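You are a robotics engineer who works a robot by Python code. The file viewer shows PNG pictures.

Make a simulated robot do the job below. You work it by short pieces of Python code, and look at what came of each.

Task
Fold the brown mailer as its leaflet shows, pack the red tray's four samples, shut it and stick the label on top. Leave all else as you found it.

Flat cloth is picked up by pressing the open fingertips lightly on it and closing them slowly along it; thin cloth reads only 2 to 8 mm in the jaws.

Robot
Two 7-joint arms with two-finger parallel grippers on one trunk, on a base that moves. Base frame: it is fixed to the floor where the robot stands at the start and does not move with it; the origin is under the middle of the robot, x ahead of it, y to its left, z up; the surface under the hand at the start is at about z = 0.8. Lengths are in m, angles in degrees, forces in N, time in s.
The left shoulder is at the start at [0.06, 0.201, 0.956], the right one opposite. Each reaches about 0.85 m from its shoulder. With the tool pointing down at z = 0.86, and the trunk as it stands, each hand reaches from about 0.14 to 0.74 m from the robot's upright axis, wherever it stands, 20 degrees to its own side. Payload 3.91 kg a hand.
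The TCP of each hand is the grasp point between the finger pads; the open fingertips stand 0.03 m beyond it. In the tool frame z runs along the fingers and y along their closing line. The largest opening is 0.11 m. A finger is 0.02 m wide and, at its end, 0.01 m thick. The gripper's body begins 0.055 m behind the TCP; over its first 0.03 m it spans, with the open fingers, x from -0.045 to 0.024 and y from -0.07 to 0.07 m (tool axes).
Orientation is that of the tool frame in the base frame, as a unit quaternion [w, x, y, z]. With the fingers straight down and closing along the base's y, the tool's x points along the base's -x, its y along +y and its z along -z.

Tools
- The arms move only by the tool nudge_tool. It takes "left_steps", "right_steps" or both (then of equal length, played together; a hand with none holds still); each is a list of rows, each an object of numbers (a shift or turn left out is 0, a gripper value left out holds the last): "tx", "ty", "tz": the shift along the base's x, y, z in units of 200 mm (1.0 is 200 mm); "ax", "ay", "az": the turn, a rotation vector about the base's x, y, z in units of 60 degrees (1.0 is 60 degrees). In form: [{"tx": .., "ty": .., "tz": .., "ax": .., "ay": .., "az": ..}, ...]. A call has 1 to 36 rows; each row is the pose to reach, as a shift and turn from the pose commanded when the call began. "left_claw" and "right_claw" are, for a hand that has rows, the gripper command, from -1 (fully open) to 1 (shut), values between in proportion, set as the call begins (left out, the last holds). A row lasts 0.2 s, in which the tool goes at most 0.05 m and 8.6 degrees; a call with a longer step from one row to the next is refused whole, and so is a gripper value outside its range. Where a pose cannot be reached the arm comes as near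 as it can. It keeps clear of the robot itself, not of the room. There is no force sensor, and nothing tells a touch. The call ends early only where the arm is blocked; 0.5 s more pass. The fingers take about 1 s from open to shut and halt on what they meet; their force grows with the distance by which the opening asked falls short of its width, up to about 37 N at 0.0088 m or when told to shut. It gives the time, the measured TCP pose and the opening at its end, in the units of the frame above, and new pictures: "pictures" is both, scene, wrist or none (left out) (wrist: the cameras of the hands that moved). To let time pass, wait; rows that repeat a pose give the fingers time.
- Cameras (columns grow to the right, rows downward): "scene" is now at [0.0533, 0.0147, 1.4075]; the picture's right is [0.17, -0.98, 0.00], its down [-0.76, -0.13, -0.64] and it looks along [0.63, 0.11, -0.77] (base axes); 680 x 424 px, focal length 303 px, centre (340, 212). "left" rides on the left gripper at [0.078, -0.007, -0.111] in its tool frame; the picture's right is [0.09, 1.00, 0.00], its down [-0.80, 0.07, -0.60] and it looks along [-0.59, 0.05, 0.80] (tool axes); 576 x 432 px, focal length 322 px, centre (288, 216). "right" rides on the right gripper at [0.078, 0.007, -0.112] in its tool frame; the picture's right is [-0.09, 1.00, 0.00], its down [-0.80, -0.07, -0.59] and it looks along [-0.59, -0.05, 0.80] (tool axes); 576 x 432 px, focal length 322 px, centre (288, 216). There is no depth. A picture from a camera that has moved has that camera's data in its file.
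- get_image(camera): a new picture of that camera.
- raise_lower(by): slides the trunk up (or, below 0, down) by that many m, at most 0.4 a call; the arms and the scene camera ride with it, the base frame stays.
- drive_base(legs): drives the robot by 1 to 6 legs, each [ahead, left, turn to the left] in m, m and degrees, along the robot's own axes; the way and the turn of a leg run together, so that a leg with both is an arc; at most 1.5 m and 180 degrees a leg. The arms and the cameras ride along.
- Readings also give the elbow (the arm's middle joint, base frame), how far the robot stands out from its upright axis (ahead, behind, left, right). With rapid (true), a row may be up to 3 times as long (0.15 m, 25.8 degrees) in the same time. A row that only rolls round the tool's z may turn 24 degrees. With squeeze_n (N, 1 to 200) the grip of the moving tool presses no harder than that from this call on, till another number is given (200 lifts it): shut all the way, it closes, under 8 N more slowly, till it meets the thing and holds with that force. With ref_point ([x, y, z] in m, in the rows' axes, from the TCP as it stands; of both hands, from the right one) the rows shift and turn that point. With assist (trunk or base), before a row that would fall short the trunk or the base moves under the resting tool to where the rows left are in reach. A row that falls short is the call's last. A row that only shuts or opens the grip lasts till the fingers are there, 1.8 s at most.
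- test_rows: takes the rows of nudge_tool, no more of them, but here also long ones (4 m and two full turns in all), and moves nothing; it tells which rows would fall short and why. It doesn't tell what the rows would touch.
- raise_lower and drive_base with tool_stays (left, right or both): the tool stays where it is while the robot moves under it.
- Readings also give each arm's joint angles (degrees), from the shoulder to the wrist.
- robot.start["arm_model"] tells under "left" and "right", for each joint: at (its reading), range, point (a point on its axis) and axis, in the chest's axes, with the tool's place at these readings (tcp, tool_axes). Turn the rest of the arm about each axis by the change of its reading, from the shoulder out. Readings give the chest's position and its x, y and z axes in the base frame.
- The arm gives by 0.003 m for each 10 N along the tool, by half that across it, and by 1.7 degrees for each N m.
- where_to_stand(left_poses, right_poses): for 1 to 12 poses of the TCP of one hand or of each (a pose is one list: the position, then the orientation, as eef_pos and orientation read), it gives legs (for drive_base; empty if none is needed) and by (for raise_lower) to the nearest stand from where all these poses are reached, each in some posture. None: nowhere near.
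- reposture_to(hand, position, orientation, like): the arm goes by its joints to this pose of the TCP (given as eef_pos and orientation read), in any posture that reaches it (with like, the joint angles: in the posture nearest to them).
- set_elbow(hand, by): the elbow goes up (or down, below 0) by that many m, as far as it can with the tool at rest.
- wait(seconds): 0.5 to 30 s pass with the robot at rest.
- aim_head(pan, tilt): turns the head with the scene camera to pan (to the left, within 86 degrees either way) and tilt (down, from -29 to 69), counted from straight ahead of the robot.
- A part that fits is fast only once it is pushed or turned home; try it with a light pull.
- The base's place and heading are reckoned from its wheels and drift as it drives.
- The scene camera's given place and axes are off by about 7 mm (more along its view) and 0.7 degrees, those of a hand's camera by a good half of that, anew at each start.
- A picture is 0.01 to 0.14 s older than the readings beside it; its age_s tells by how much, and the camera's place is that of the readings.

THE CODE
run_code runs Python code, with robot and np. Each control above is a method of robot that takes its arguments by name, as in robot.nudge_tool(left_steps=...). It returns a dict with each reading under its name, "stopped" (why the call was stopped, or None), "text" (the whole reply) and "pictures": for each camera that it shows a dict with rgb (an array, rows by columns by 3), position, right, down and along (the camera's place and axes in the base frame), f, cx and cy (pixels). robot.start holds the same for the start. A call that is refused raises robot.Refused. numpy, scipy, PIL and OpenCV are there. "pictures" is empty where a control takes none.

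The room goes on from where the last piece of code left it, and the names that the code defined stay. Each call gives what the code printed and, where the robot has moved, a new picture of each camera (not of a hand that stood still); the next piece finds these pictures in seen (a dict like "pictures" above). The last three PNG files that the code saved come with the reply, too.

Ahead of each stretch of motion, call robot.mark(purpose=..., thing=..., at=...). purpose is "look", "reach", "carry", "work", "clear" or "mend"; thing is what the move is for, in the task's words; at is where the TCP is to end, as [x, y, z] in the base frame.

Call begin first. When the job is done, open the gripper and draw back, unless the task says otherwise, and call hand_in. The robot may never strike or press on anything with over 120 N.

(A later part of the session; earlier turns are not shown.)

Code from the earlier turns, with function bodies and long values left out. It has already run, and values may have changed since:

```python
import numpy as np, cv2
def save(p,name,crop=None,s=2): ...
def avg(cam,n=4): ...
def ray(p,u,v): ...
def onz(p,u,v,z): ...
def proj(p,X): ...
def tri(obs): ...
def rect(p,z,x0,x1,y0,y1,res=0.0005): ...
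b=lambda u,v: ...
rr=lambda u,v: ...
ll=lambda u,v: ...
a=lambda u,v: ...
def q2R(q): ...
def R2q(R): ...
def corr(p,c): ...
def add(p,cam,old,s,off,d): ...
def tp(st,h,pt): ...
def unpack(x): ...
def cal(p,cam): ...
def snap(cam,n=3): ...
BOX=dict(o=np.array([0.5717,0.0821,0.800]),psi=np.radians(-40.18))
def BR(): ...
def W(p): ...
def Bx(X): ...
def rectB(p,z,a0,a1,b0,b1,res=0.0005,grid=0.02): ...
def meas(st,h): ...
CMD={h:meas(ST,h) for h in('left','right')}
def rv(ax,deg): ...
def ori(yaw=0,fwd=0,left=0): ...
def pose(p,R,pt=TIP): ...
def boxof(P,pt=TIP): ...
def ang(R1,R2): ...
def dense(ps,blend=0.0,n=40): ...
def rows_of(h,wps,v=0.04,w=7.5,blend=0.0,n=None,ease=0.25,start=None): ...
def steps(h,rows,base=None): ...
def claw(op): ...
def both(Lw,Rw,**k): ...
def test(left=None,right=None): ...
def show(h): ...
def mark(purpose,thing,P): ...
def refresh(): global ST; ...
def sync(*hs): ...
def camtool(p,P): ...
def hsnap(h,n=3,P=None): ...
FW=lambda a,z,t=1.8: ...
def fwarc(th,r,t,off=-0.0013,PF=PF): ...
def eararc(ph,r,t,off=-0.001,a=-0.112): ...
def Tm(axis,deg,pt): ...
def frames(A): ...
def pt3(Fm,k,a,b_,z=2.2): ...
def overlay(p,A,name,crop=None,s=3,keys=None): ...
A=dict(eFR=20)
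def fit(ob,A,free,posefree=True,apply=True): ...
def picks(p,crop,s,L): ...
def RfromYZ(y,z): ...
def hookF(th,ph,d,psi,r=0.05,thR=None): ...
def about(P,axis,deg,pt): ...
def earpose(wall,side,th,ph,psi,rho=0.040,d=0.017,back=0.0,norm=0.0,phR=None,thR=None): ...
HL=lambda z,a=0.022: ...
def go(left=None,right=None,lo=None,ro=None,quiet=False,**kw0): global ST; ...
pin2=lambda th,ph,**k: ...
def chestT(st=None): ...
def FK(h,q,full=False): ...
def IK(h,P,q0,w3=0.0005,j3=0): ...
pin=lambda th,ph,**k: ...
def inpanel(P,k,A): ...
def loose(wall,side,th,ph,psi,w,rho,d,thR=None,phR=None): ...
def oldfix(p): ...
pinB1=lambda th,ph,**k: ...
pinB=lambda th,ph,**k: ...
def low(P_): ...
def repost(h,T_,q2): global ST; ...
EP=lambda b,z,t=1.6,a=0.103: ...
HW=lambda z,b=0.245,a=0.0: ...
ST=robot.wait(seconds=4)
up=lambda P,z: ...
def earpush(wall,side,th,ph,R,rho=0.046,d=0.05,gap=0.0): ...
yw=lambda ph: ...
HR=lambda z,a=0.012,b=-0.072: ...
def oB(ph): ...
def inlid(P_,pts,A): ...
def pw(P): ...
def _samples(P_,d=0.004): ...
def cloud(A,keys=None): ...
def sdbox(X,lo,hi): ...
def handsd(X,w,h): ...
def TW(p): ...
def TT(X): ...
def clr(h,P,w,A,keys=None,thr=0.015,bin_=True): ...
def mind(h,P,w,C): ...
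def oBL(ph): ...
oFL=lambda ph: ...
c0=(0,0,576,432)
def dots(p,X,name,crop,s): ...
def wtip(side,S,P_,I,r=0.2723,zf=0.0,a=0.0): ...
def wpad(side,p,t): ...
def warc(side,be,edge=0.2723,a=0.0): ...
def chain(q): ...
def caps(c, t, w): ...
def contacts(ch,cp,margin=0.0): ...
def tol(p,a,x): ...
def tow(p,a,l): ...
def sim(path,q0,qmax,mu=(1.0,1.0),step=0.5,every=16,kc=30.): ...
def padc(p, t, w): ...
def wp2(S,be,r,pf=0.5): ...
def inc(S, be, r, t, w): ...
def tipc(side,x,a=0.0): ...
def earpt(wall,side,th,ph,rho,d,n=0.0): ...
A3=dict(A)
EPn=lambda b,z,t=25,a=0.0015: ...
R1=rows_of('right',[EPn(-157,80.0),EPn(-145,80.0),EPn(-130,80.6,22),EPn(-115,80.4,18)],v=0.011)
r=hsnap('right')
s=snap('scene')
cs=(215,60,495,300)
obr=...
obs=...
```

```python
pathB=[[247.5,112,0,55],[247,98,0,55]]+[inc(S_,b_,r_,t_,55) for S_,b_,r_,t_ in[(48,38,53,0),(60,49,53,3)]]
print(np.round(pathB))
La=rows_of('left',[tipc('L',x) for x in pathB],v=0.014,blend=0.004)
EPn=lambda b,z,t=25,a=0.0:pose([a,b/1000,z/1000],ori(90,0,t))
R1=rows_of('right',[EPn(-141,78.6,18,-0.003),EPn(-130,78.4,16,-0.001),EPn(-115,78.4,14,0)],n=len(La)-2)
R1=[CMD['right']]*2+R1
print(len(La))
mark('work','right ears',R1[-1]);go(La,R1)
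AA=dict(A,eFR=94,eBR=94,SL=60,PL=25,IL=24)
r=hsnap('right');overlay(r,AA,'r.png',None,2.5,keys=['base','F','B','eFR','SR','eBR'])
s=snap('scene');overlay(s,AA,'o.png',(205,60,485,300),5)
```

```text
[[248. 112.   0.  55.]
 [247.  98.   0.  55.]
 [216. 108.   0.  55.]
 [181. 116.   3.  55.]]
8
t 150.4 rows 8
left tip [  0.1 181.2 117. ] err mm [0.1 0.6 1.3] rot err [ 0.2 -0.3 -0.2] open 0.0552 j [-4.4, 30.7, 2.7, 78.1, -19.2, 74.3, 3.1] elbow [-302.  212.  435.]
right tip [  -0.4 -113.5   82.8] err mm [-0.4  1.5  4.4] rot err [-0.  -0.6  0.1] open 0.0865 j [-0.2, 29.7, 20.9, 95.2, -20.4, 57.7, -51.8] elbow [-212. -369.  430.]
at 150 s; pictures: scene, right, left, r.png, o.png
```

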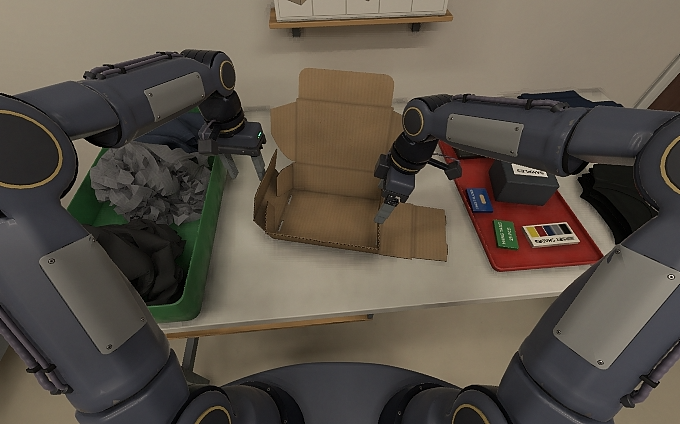

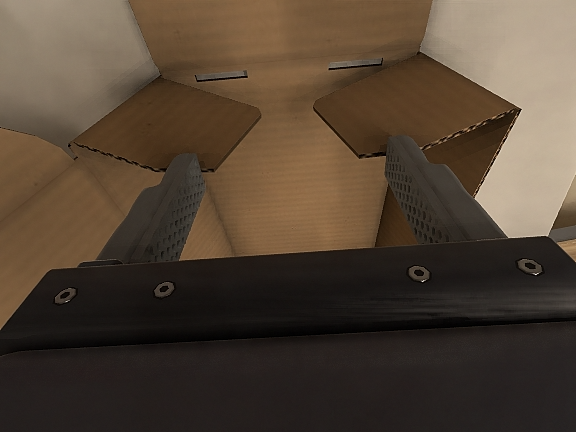

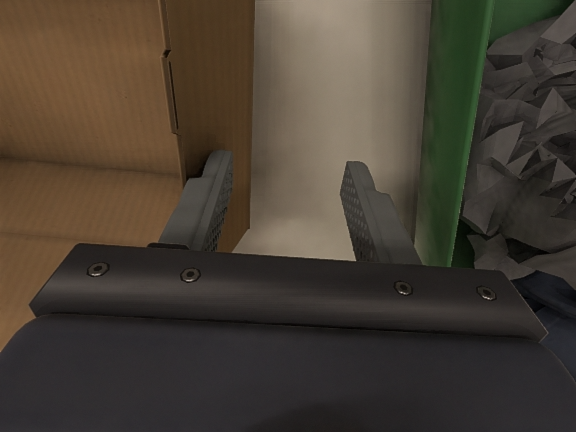

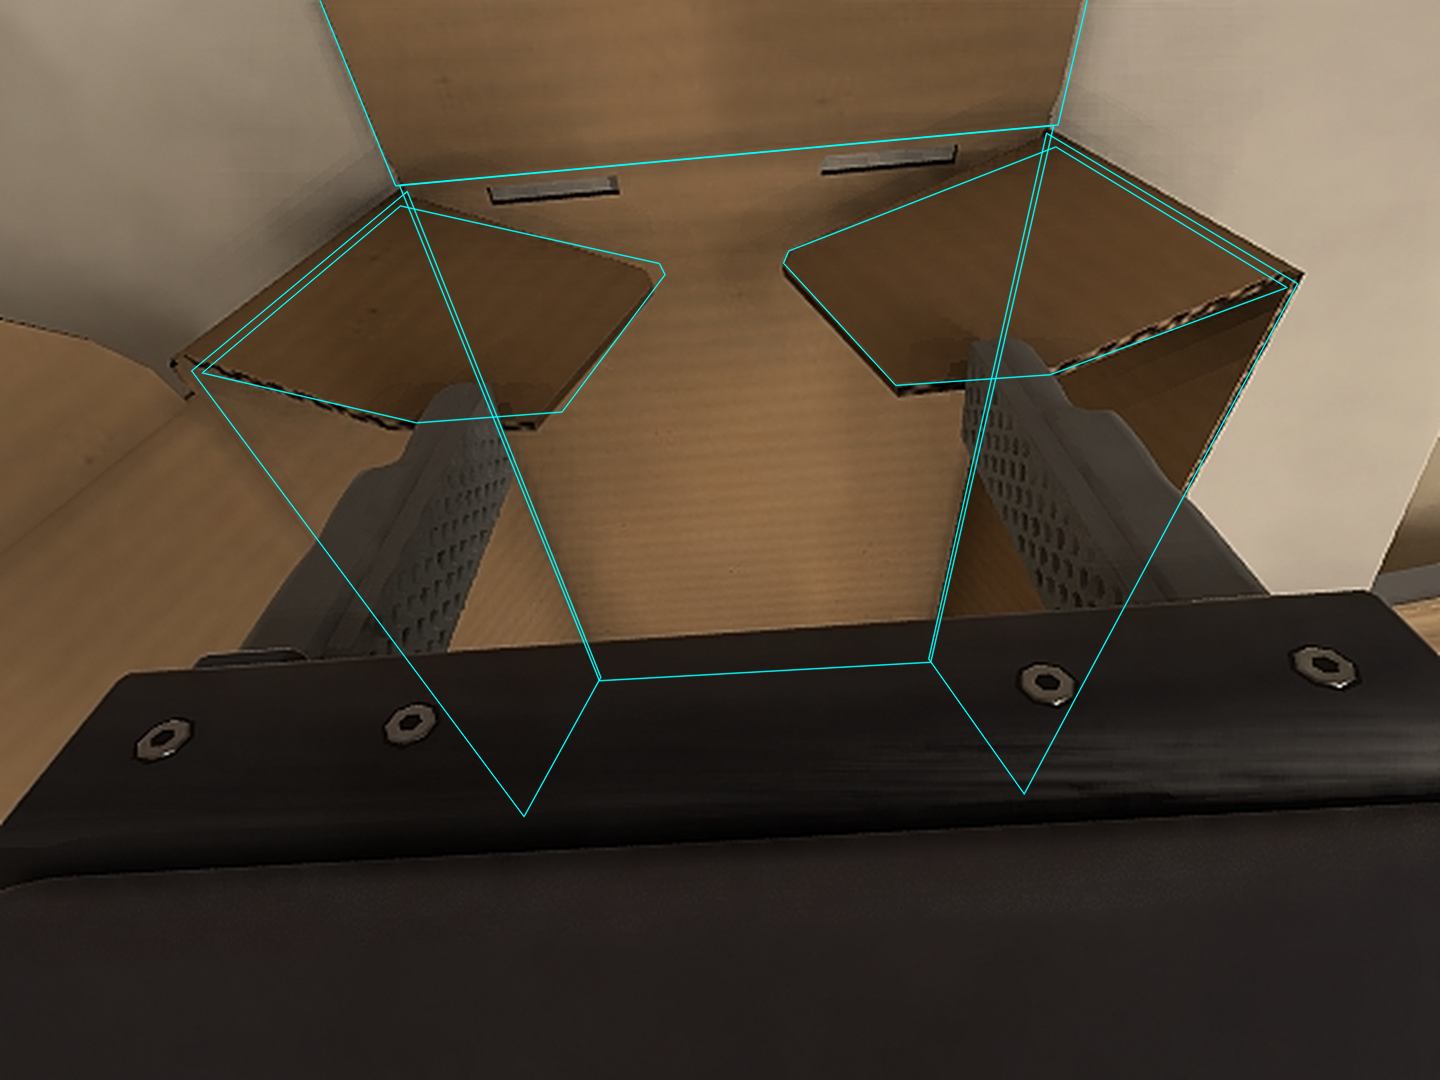

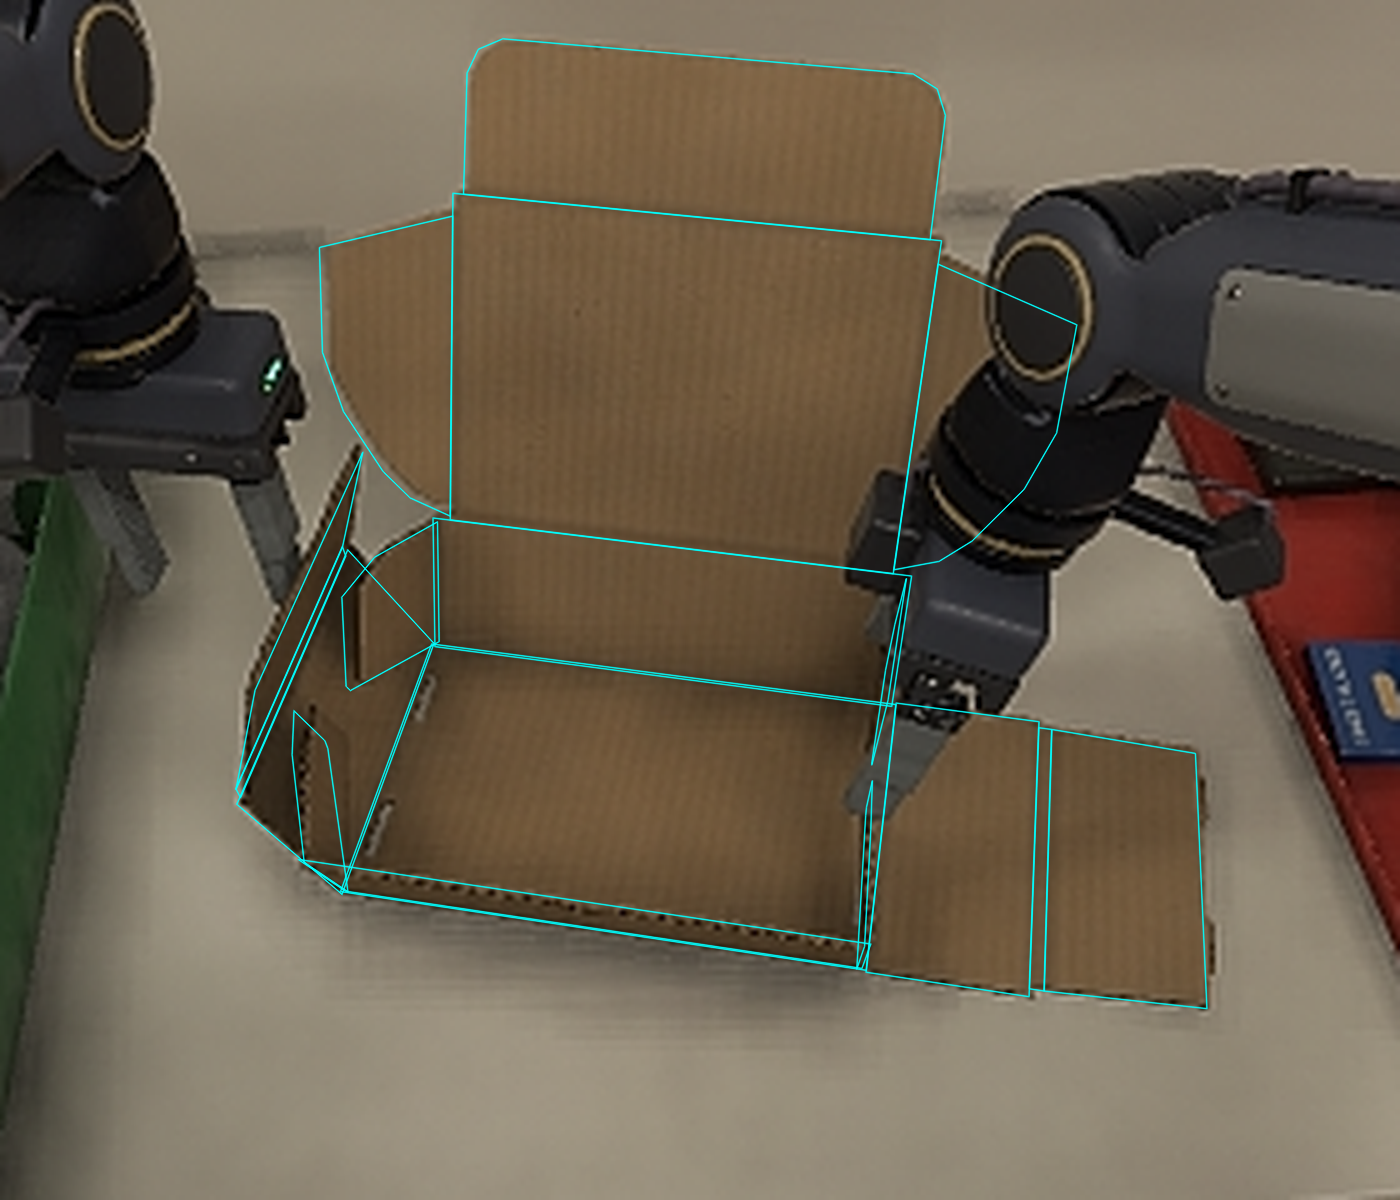

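```python
mark('work','front and back walls',EPn(-114,62.2,10))
for w_,z_,t_ in[(0.072,74.6,13),(0.058,70.8,12),(0.045,66.5,11),(0.033,62.5,10)]:
    P=EPn(-114.5,z_,t_);go(right=[P],ro=w_,quiet=True)
    e=(boxof(meas(ST,'right'))[0]-boxof(P)[0])*1000;print(ST['time'],ST['right_opening'],e.round(1))
    if not 1.5<e[2]<9: break
AA=dict(A,eFR=95,eBR=95,SL=60,PL=25,IL=24,F=86,B=86,eFL=87,eBL=87)
r=hsnap('right');overlay(r,AA,'r.png',None,2.5,keys=['base','F','B','eFR','SR','eBR'])
s=snap('scene');overlay(s,AA,'o.png',(205,60,485,300),5)
```

```text
151.1 0.0709 [-1.2  1.8  5.6]
151.9 0.0564 [-0.7  1.4  5. ]
152.4 0.0439 [-0.1  1.7  5.7]
153.3 0.0319 [1.1 3.1 5.6]
at 153 s; pictures: scene, right, r.png, o.png
```

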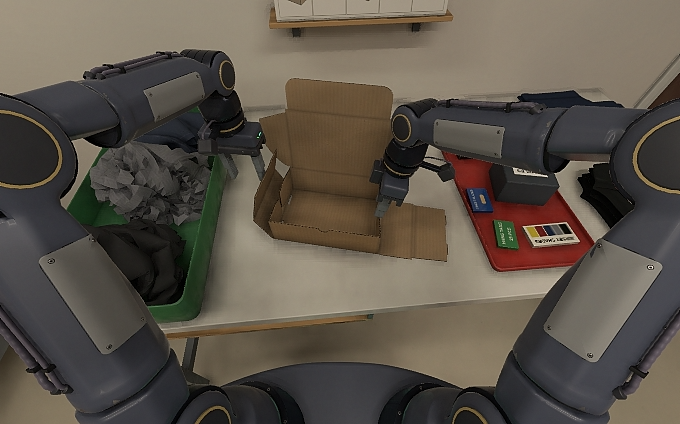

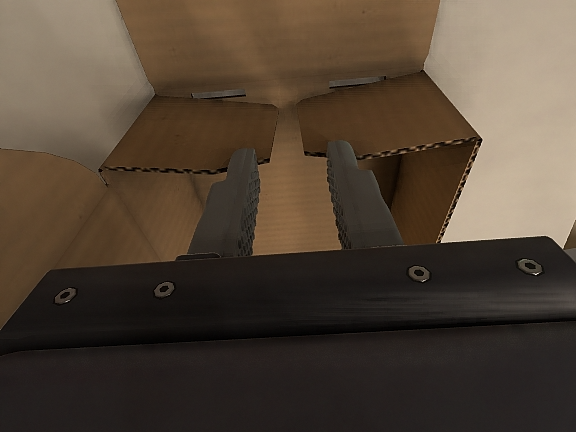

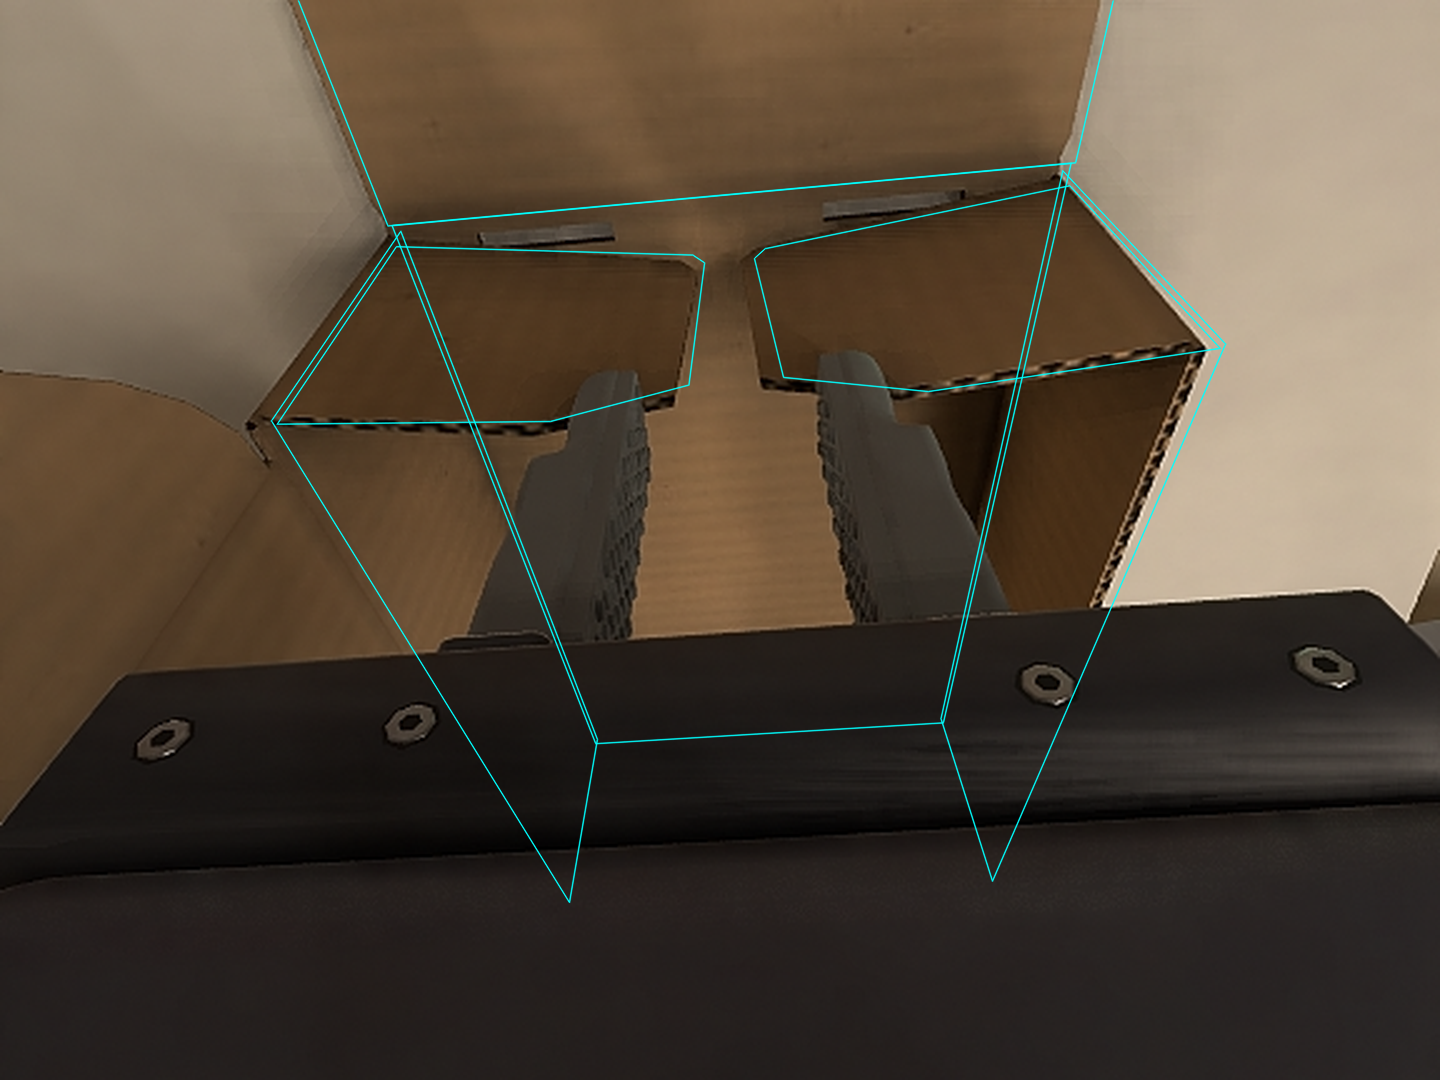

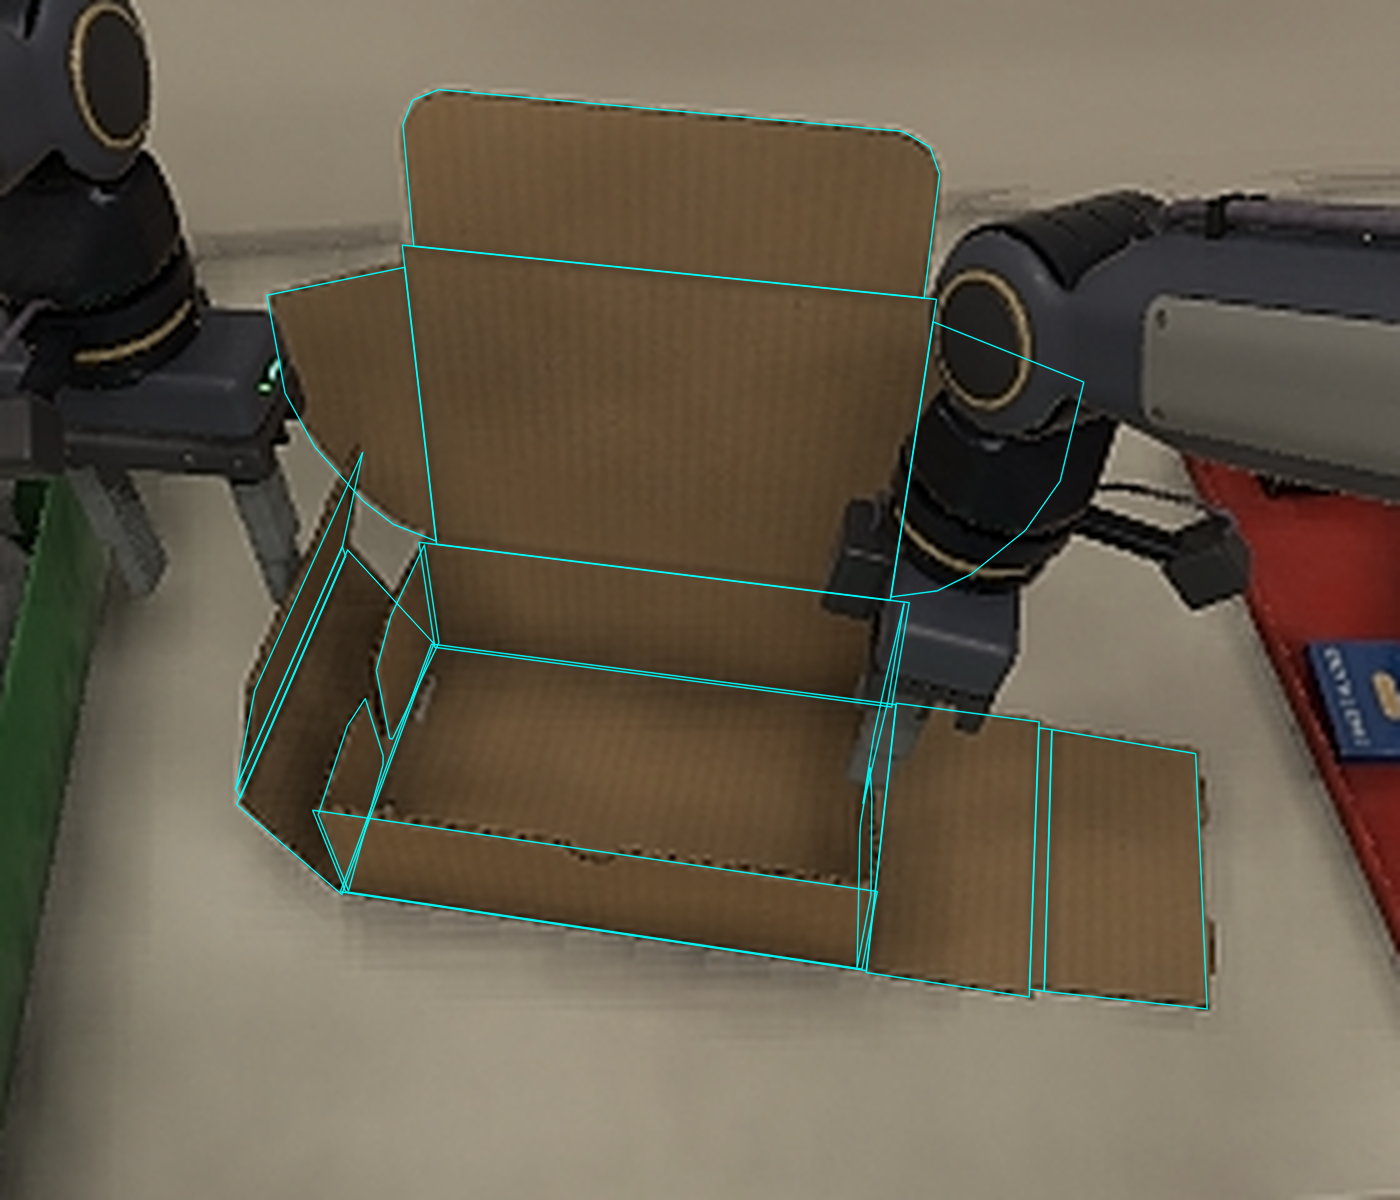

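```python
A.update(eFR=96,eBR=96,F=87.5,B=85.5,eFL=88,eBL=88)
pathC=[inc(S_,b_,r_,t_,55) for S_,b_,r_,t_ in[(70,60,52,9),(79,72,52,15),(85,84,51,18),(88,98,50,14),(89,115,50,8)]]+[[97.5,42,2,55]]
print(np.round(pathC))
Lb=rows_of('left',[tipc('L',x) for x in pathC],v=0.014,blend=0.004,w=5)
for P in Lb[::2]: print(pw(P)[0],clr('left',P,0.055,A,keys=['lid','fL','F','B','tuck'],thr=0.03))
print(len(Lb));test(Lb)
mark('work','left inner wall',Lb[-1]);go(Lb)
AA=dict(A,SL=90,PL=65,IL=62)
l=hsnap('left');overlay(l,AA,'l.png',None,2.5,keys=['base','SL','PL','IL'])
s=snap('scene');overlay(s,AA,'o.png',(205,60,485,300),5)
```

```text
[[149. 109.   9.  55.]
 [122.  95.  15.  55.]
 [106.  79.  18.  55.]
 [101.  66.  14.  55.]
 [102.  53.   8.  55.]
 [ 98.  42.   2.  55.]]
[  0.  173.1 114.2] []
[ -0.  148.8 108.8] []
[ -0.  122.6  95.6] []
[  0.  104.2  75.2] []
[ -0.  101.9  53. ] []
[ 0.  97.5 42. ] []
11
every row is in reach
t 155.9 rows 11
left tip [ 0.9 96.4 44.4] err mm [ 0.9 -1.1  2.4] rot err [-0.4 -0.4  0.1] open 0.0554 j [-12.4, 37.4, 1.1, 86.7, -20.4, 61.6, 14.8] elbow [-270.  179.  421.]
right tip [   0.7 -111.8   67.9] err mm [0.7 2.7 5.4] rot err [0.  0.2 0.2] open 0.0315 j [-3.1, 32.3, 18.9, 94.5, -23.6, 58.8, -48.7] elbow [-203. -355.  426.]
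at 156 s; pictures: scene, left, l.png, o.png
```

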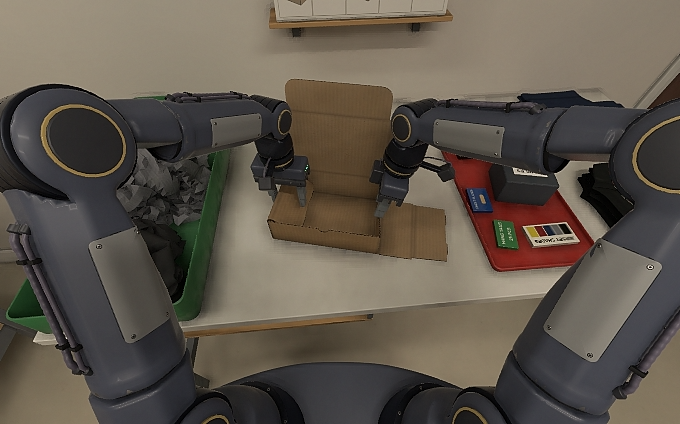

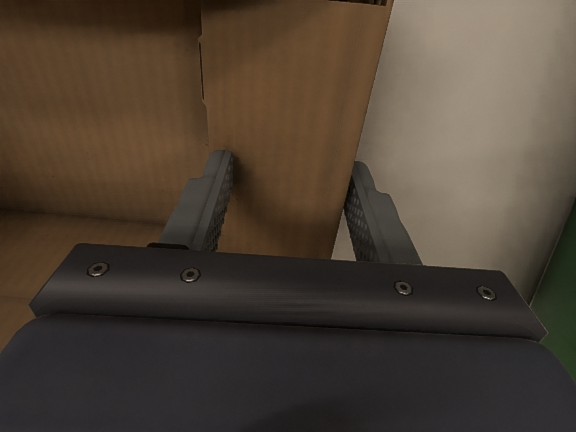

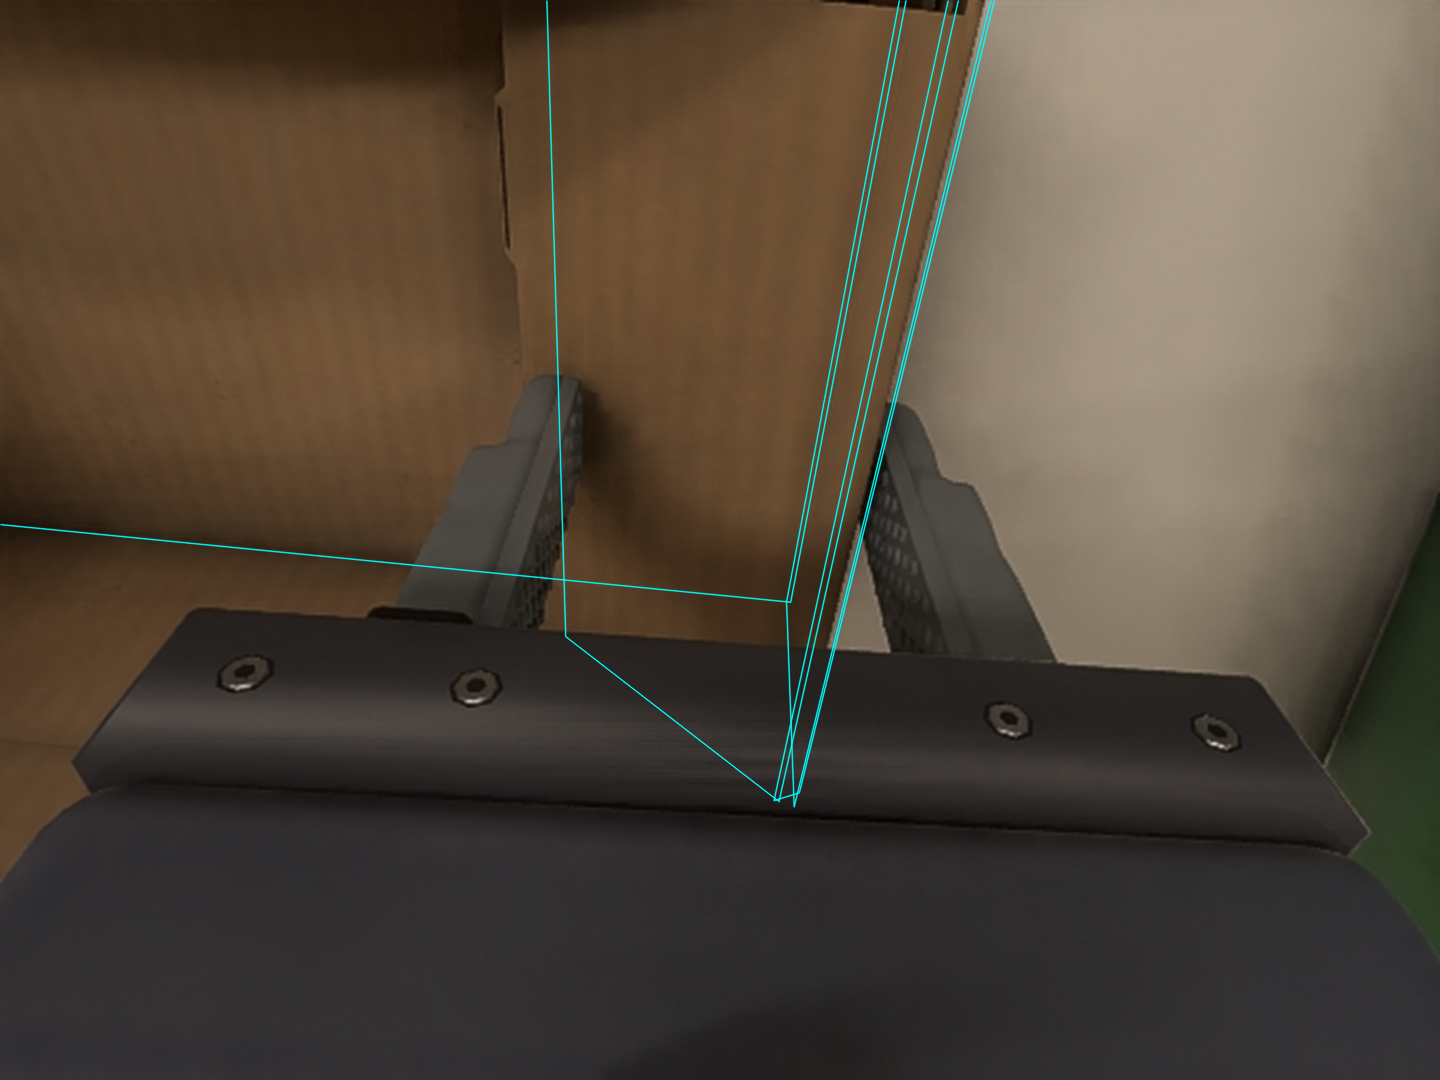

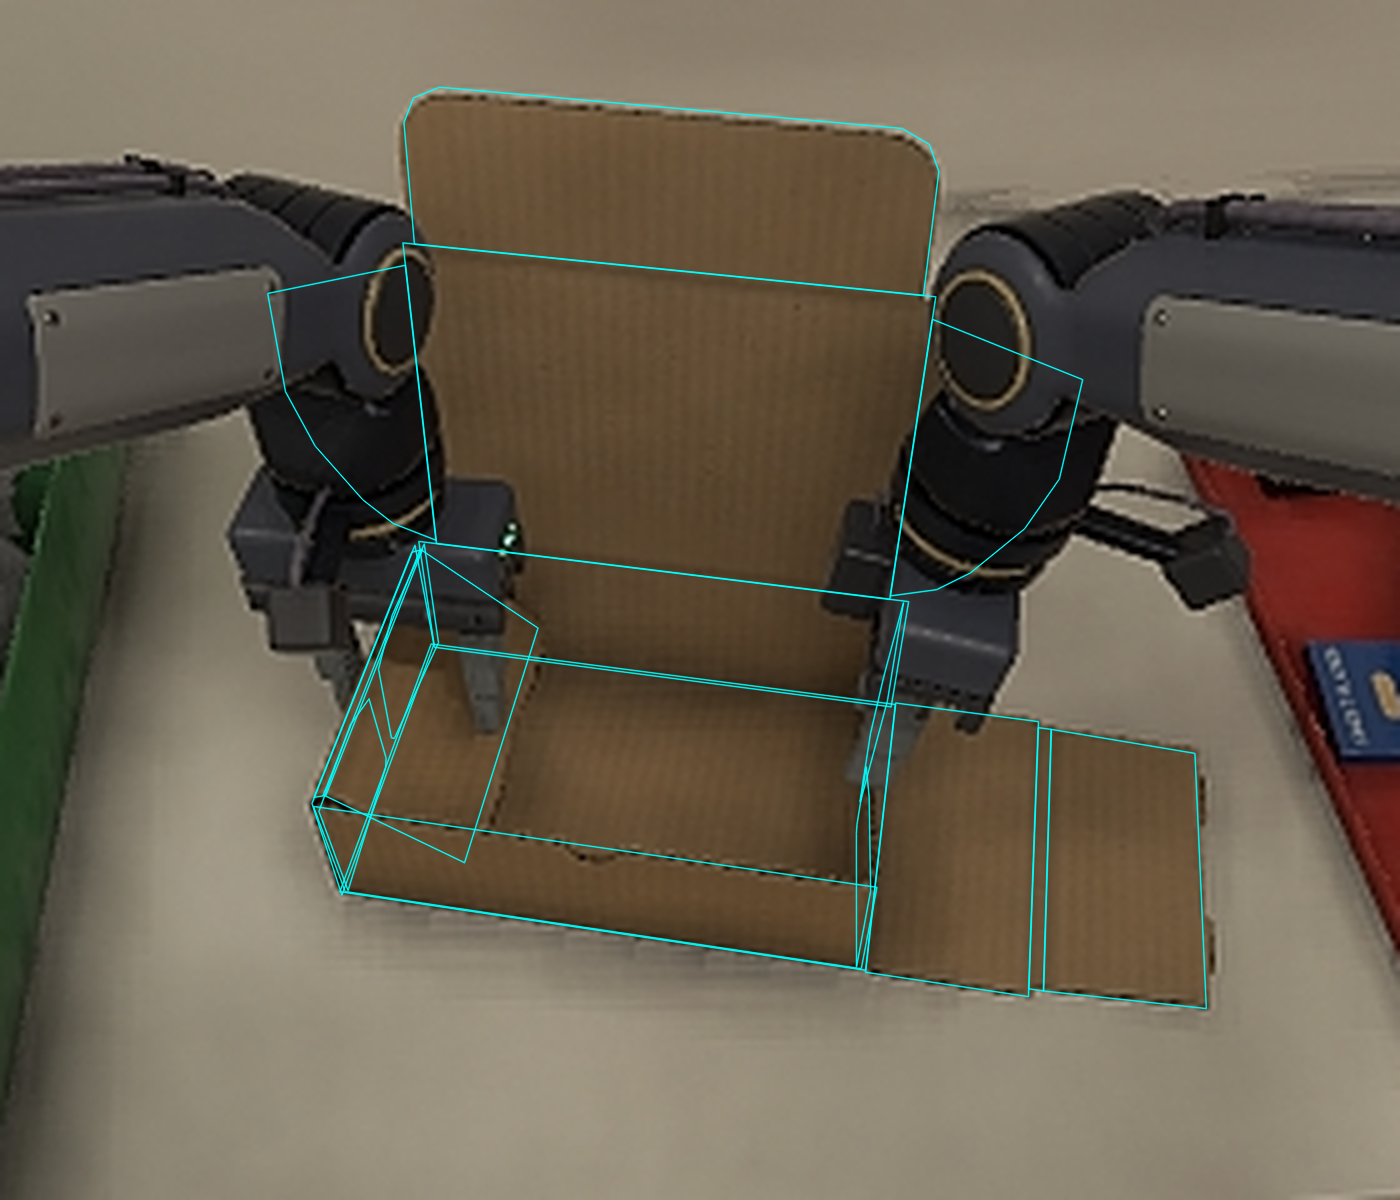

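```python
mark('work','left inner wall',tipc('L',[119.3,18,0]))
go([tipc('L',[101,38,1,55]),tipc('L',[105,35,0,55])],quiet=True)
def rep(h):
    e=(boxof(meas(ST,h))[0]-boxof(CMD[h])[0])*1000;print(ST['time'],h,ST[h+'_opening'],e.round(1))
rep('left')
go([tipc('L',[113,29,0])],lo=0.038,quiet=True);rep('left')
go([tipc('L',[119.3,26,0])],lo=0.020,quiet=True);rep('left');rep('right')
l0=hsnap('left',1);save(l0,'l0.png',(130,0,450,280),4)
go([tipc('L',[119.3,25,0])],lo=0,squeeze_n=12,quiet=True);rep('left');rep('right')
l=hsnap('left');save(l,'l.png',(130,0,450,280),4)
s=snap('scene');overlay(s,dict(A,SL=90,PL=90,IL=90),'o.png',(245,130,365,260),9)
```

```text
156.8 left 0.0556 [-0.2 -1.2  1.8]
157.5 left 0.0381 [ 0.2 -1.5  2.1]
158.3 left 0.0223 [ 2.4 -1.5  1.8]
158.3 right 0.0317 [-0.9  1.7  4.8]
159.3 left 0.0215 [ 2.5 -1.2  2.9]
159.3 right 0.0318 [-0.8  1.3  4.8]
at 159 s; pictures: scene, left, l0.png, l.png, o.png
```

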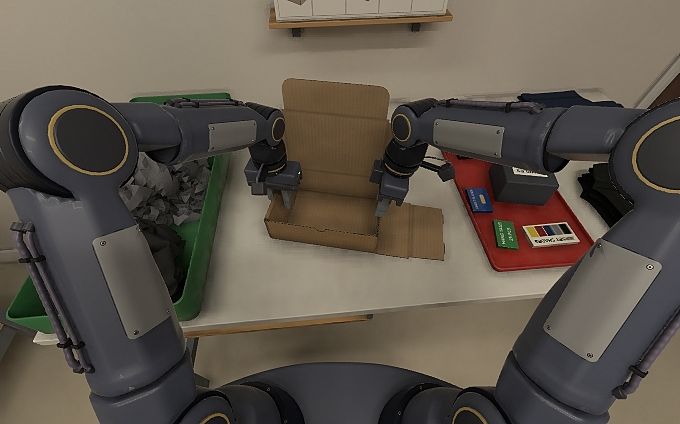

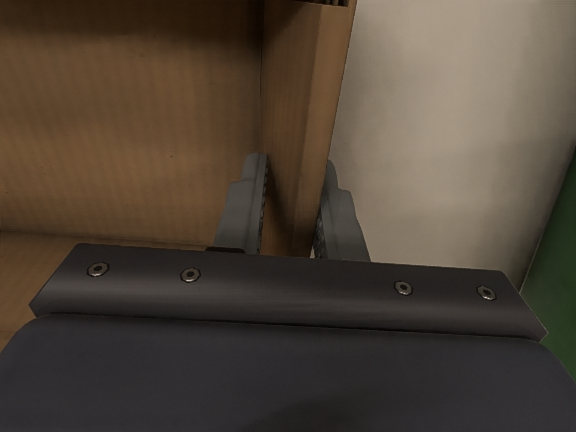

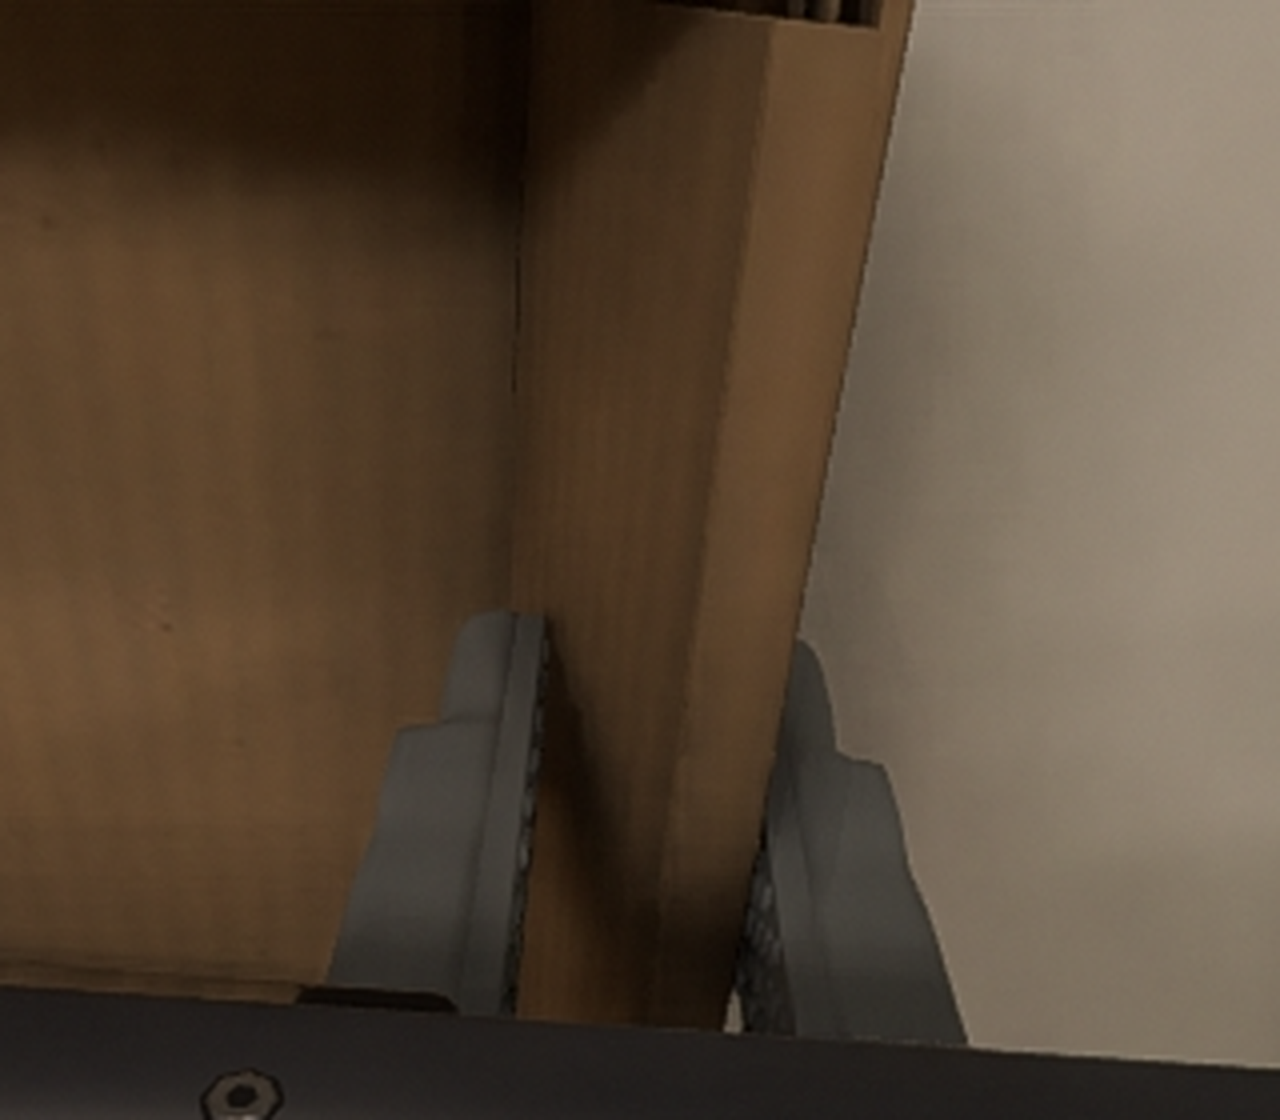

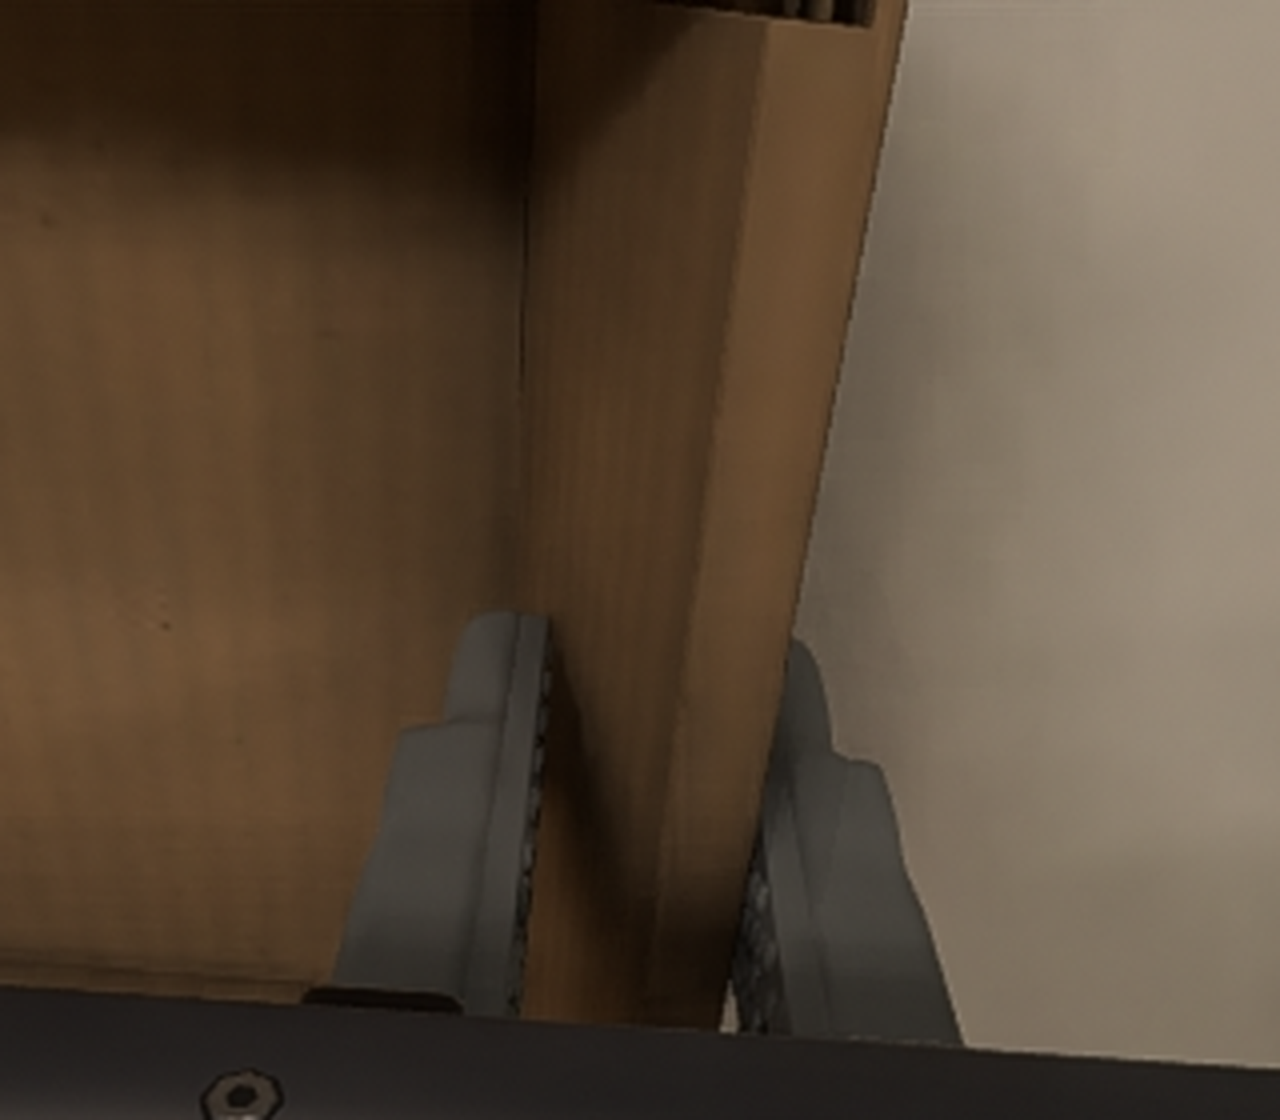

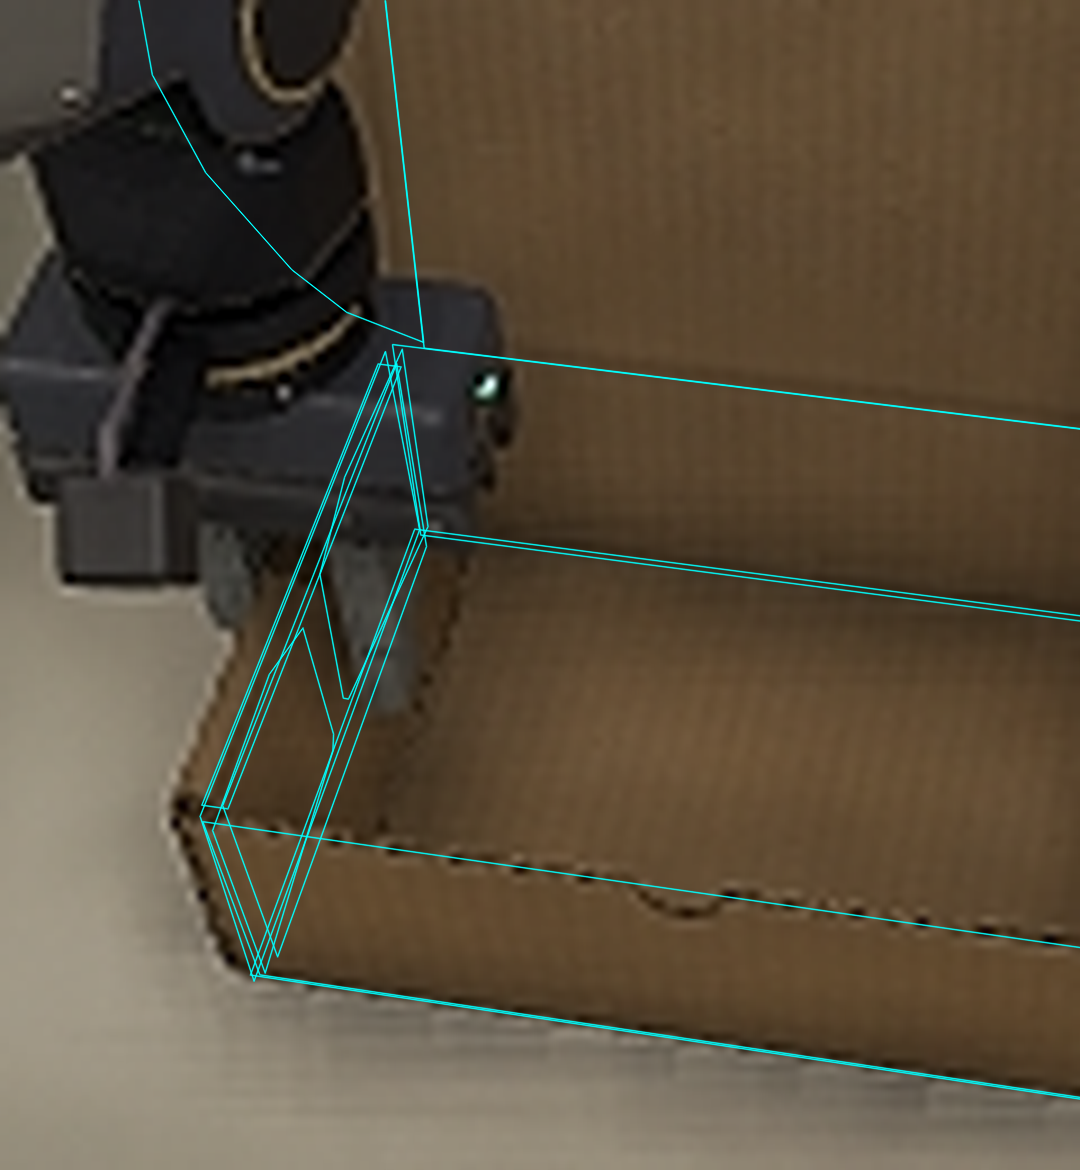

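```python
r=hsnap('right');cl=(130,0,450,280)
s_=s
overlay(r,A,'r.png',None,2.5,keys=['base','F','B','eFR','SR','eBR'])
overlay(s,dict(A,SL=90,PL=90,IL=90),'o.png',(205,60,485,300),5)
for nm,(u,v),zs in[('spine in',(765,22),(74.7,77)),('spine out',(868,28),(74.7,)),('outer',(905,20),(73.6,)),('outer2',(720,1025),(73.6,)),('spine in2',(652,960),(74.7,77)),('foot',(526,210),(2.2,)),('foot2',(522,370),(2.2,))]:
    for z in zs: print(nm,z,(Bx(onz(l,cl[0]+u/4,cl[1]+v/4,0.8+z/1000))*1000).round(1))
show('left');show('right')
```

```text
spine in 74.7 [-71.8 120.   74.7]
spine in 77 [-72.  119.8  77. ]
spine out 74.7 [-72.1 126.5  74.7]
outer 73.6 [-72.7 128.9  73.6]
outer2 73.6 [ 15.  128.7  73.6]
spine in2 74.7 [  5.9 120.7  74.7]
spine in2 77 [  3.9 120.5  77. ]
foot 2.2 [-47.  100.4   2.2]
foot2 2.2 [-28.5 100.7   2.2]
left tip [  2.5 118.1  27.9] err mm [ 2.5 -1.2  2.9] rot err [-0.7 -0.4  0. ] open 0.0215 j [-10.9, 38.2, -0.2, 87.6, -22.1, 59.6, 13.6] elbow [-265.  186.  421.]
right tip [  -0.8 -113.2   67.3] err mm [-0.8  1.3  4.8] rot err [-0.1 -0.   0.1] open 0.0318 j [-3.1, 32.3, 18.9, 94.4, -23.7, 58.8, -48.7] elbow [-201. -359.  427.]
at 159 s; pictures: r.png, o.png
```

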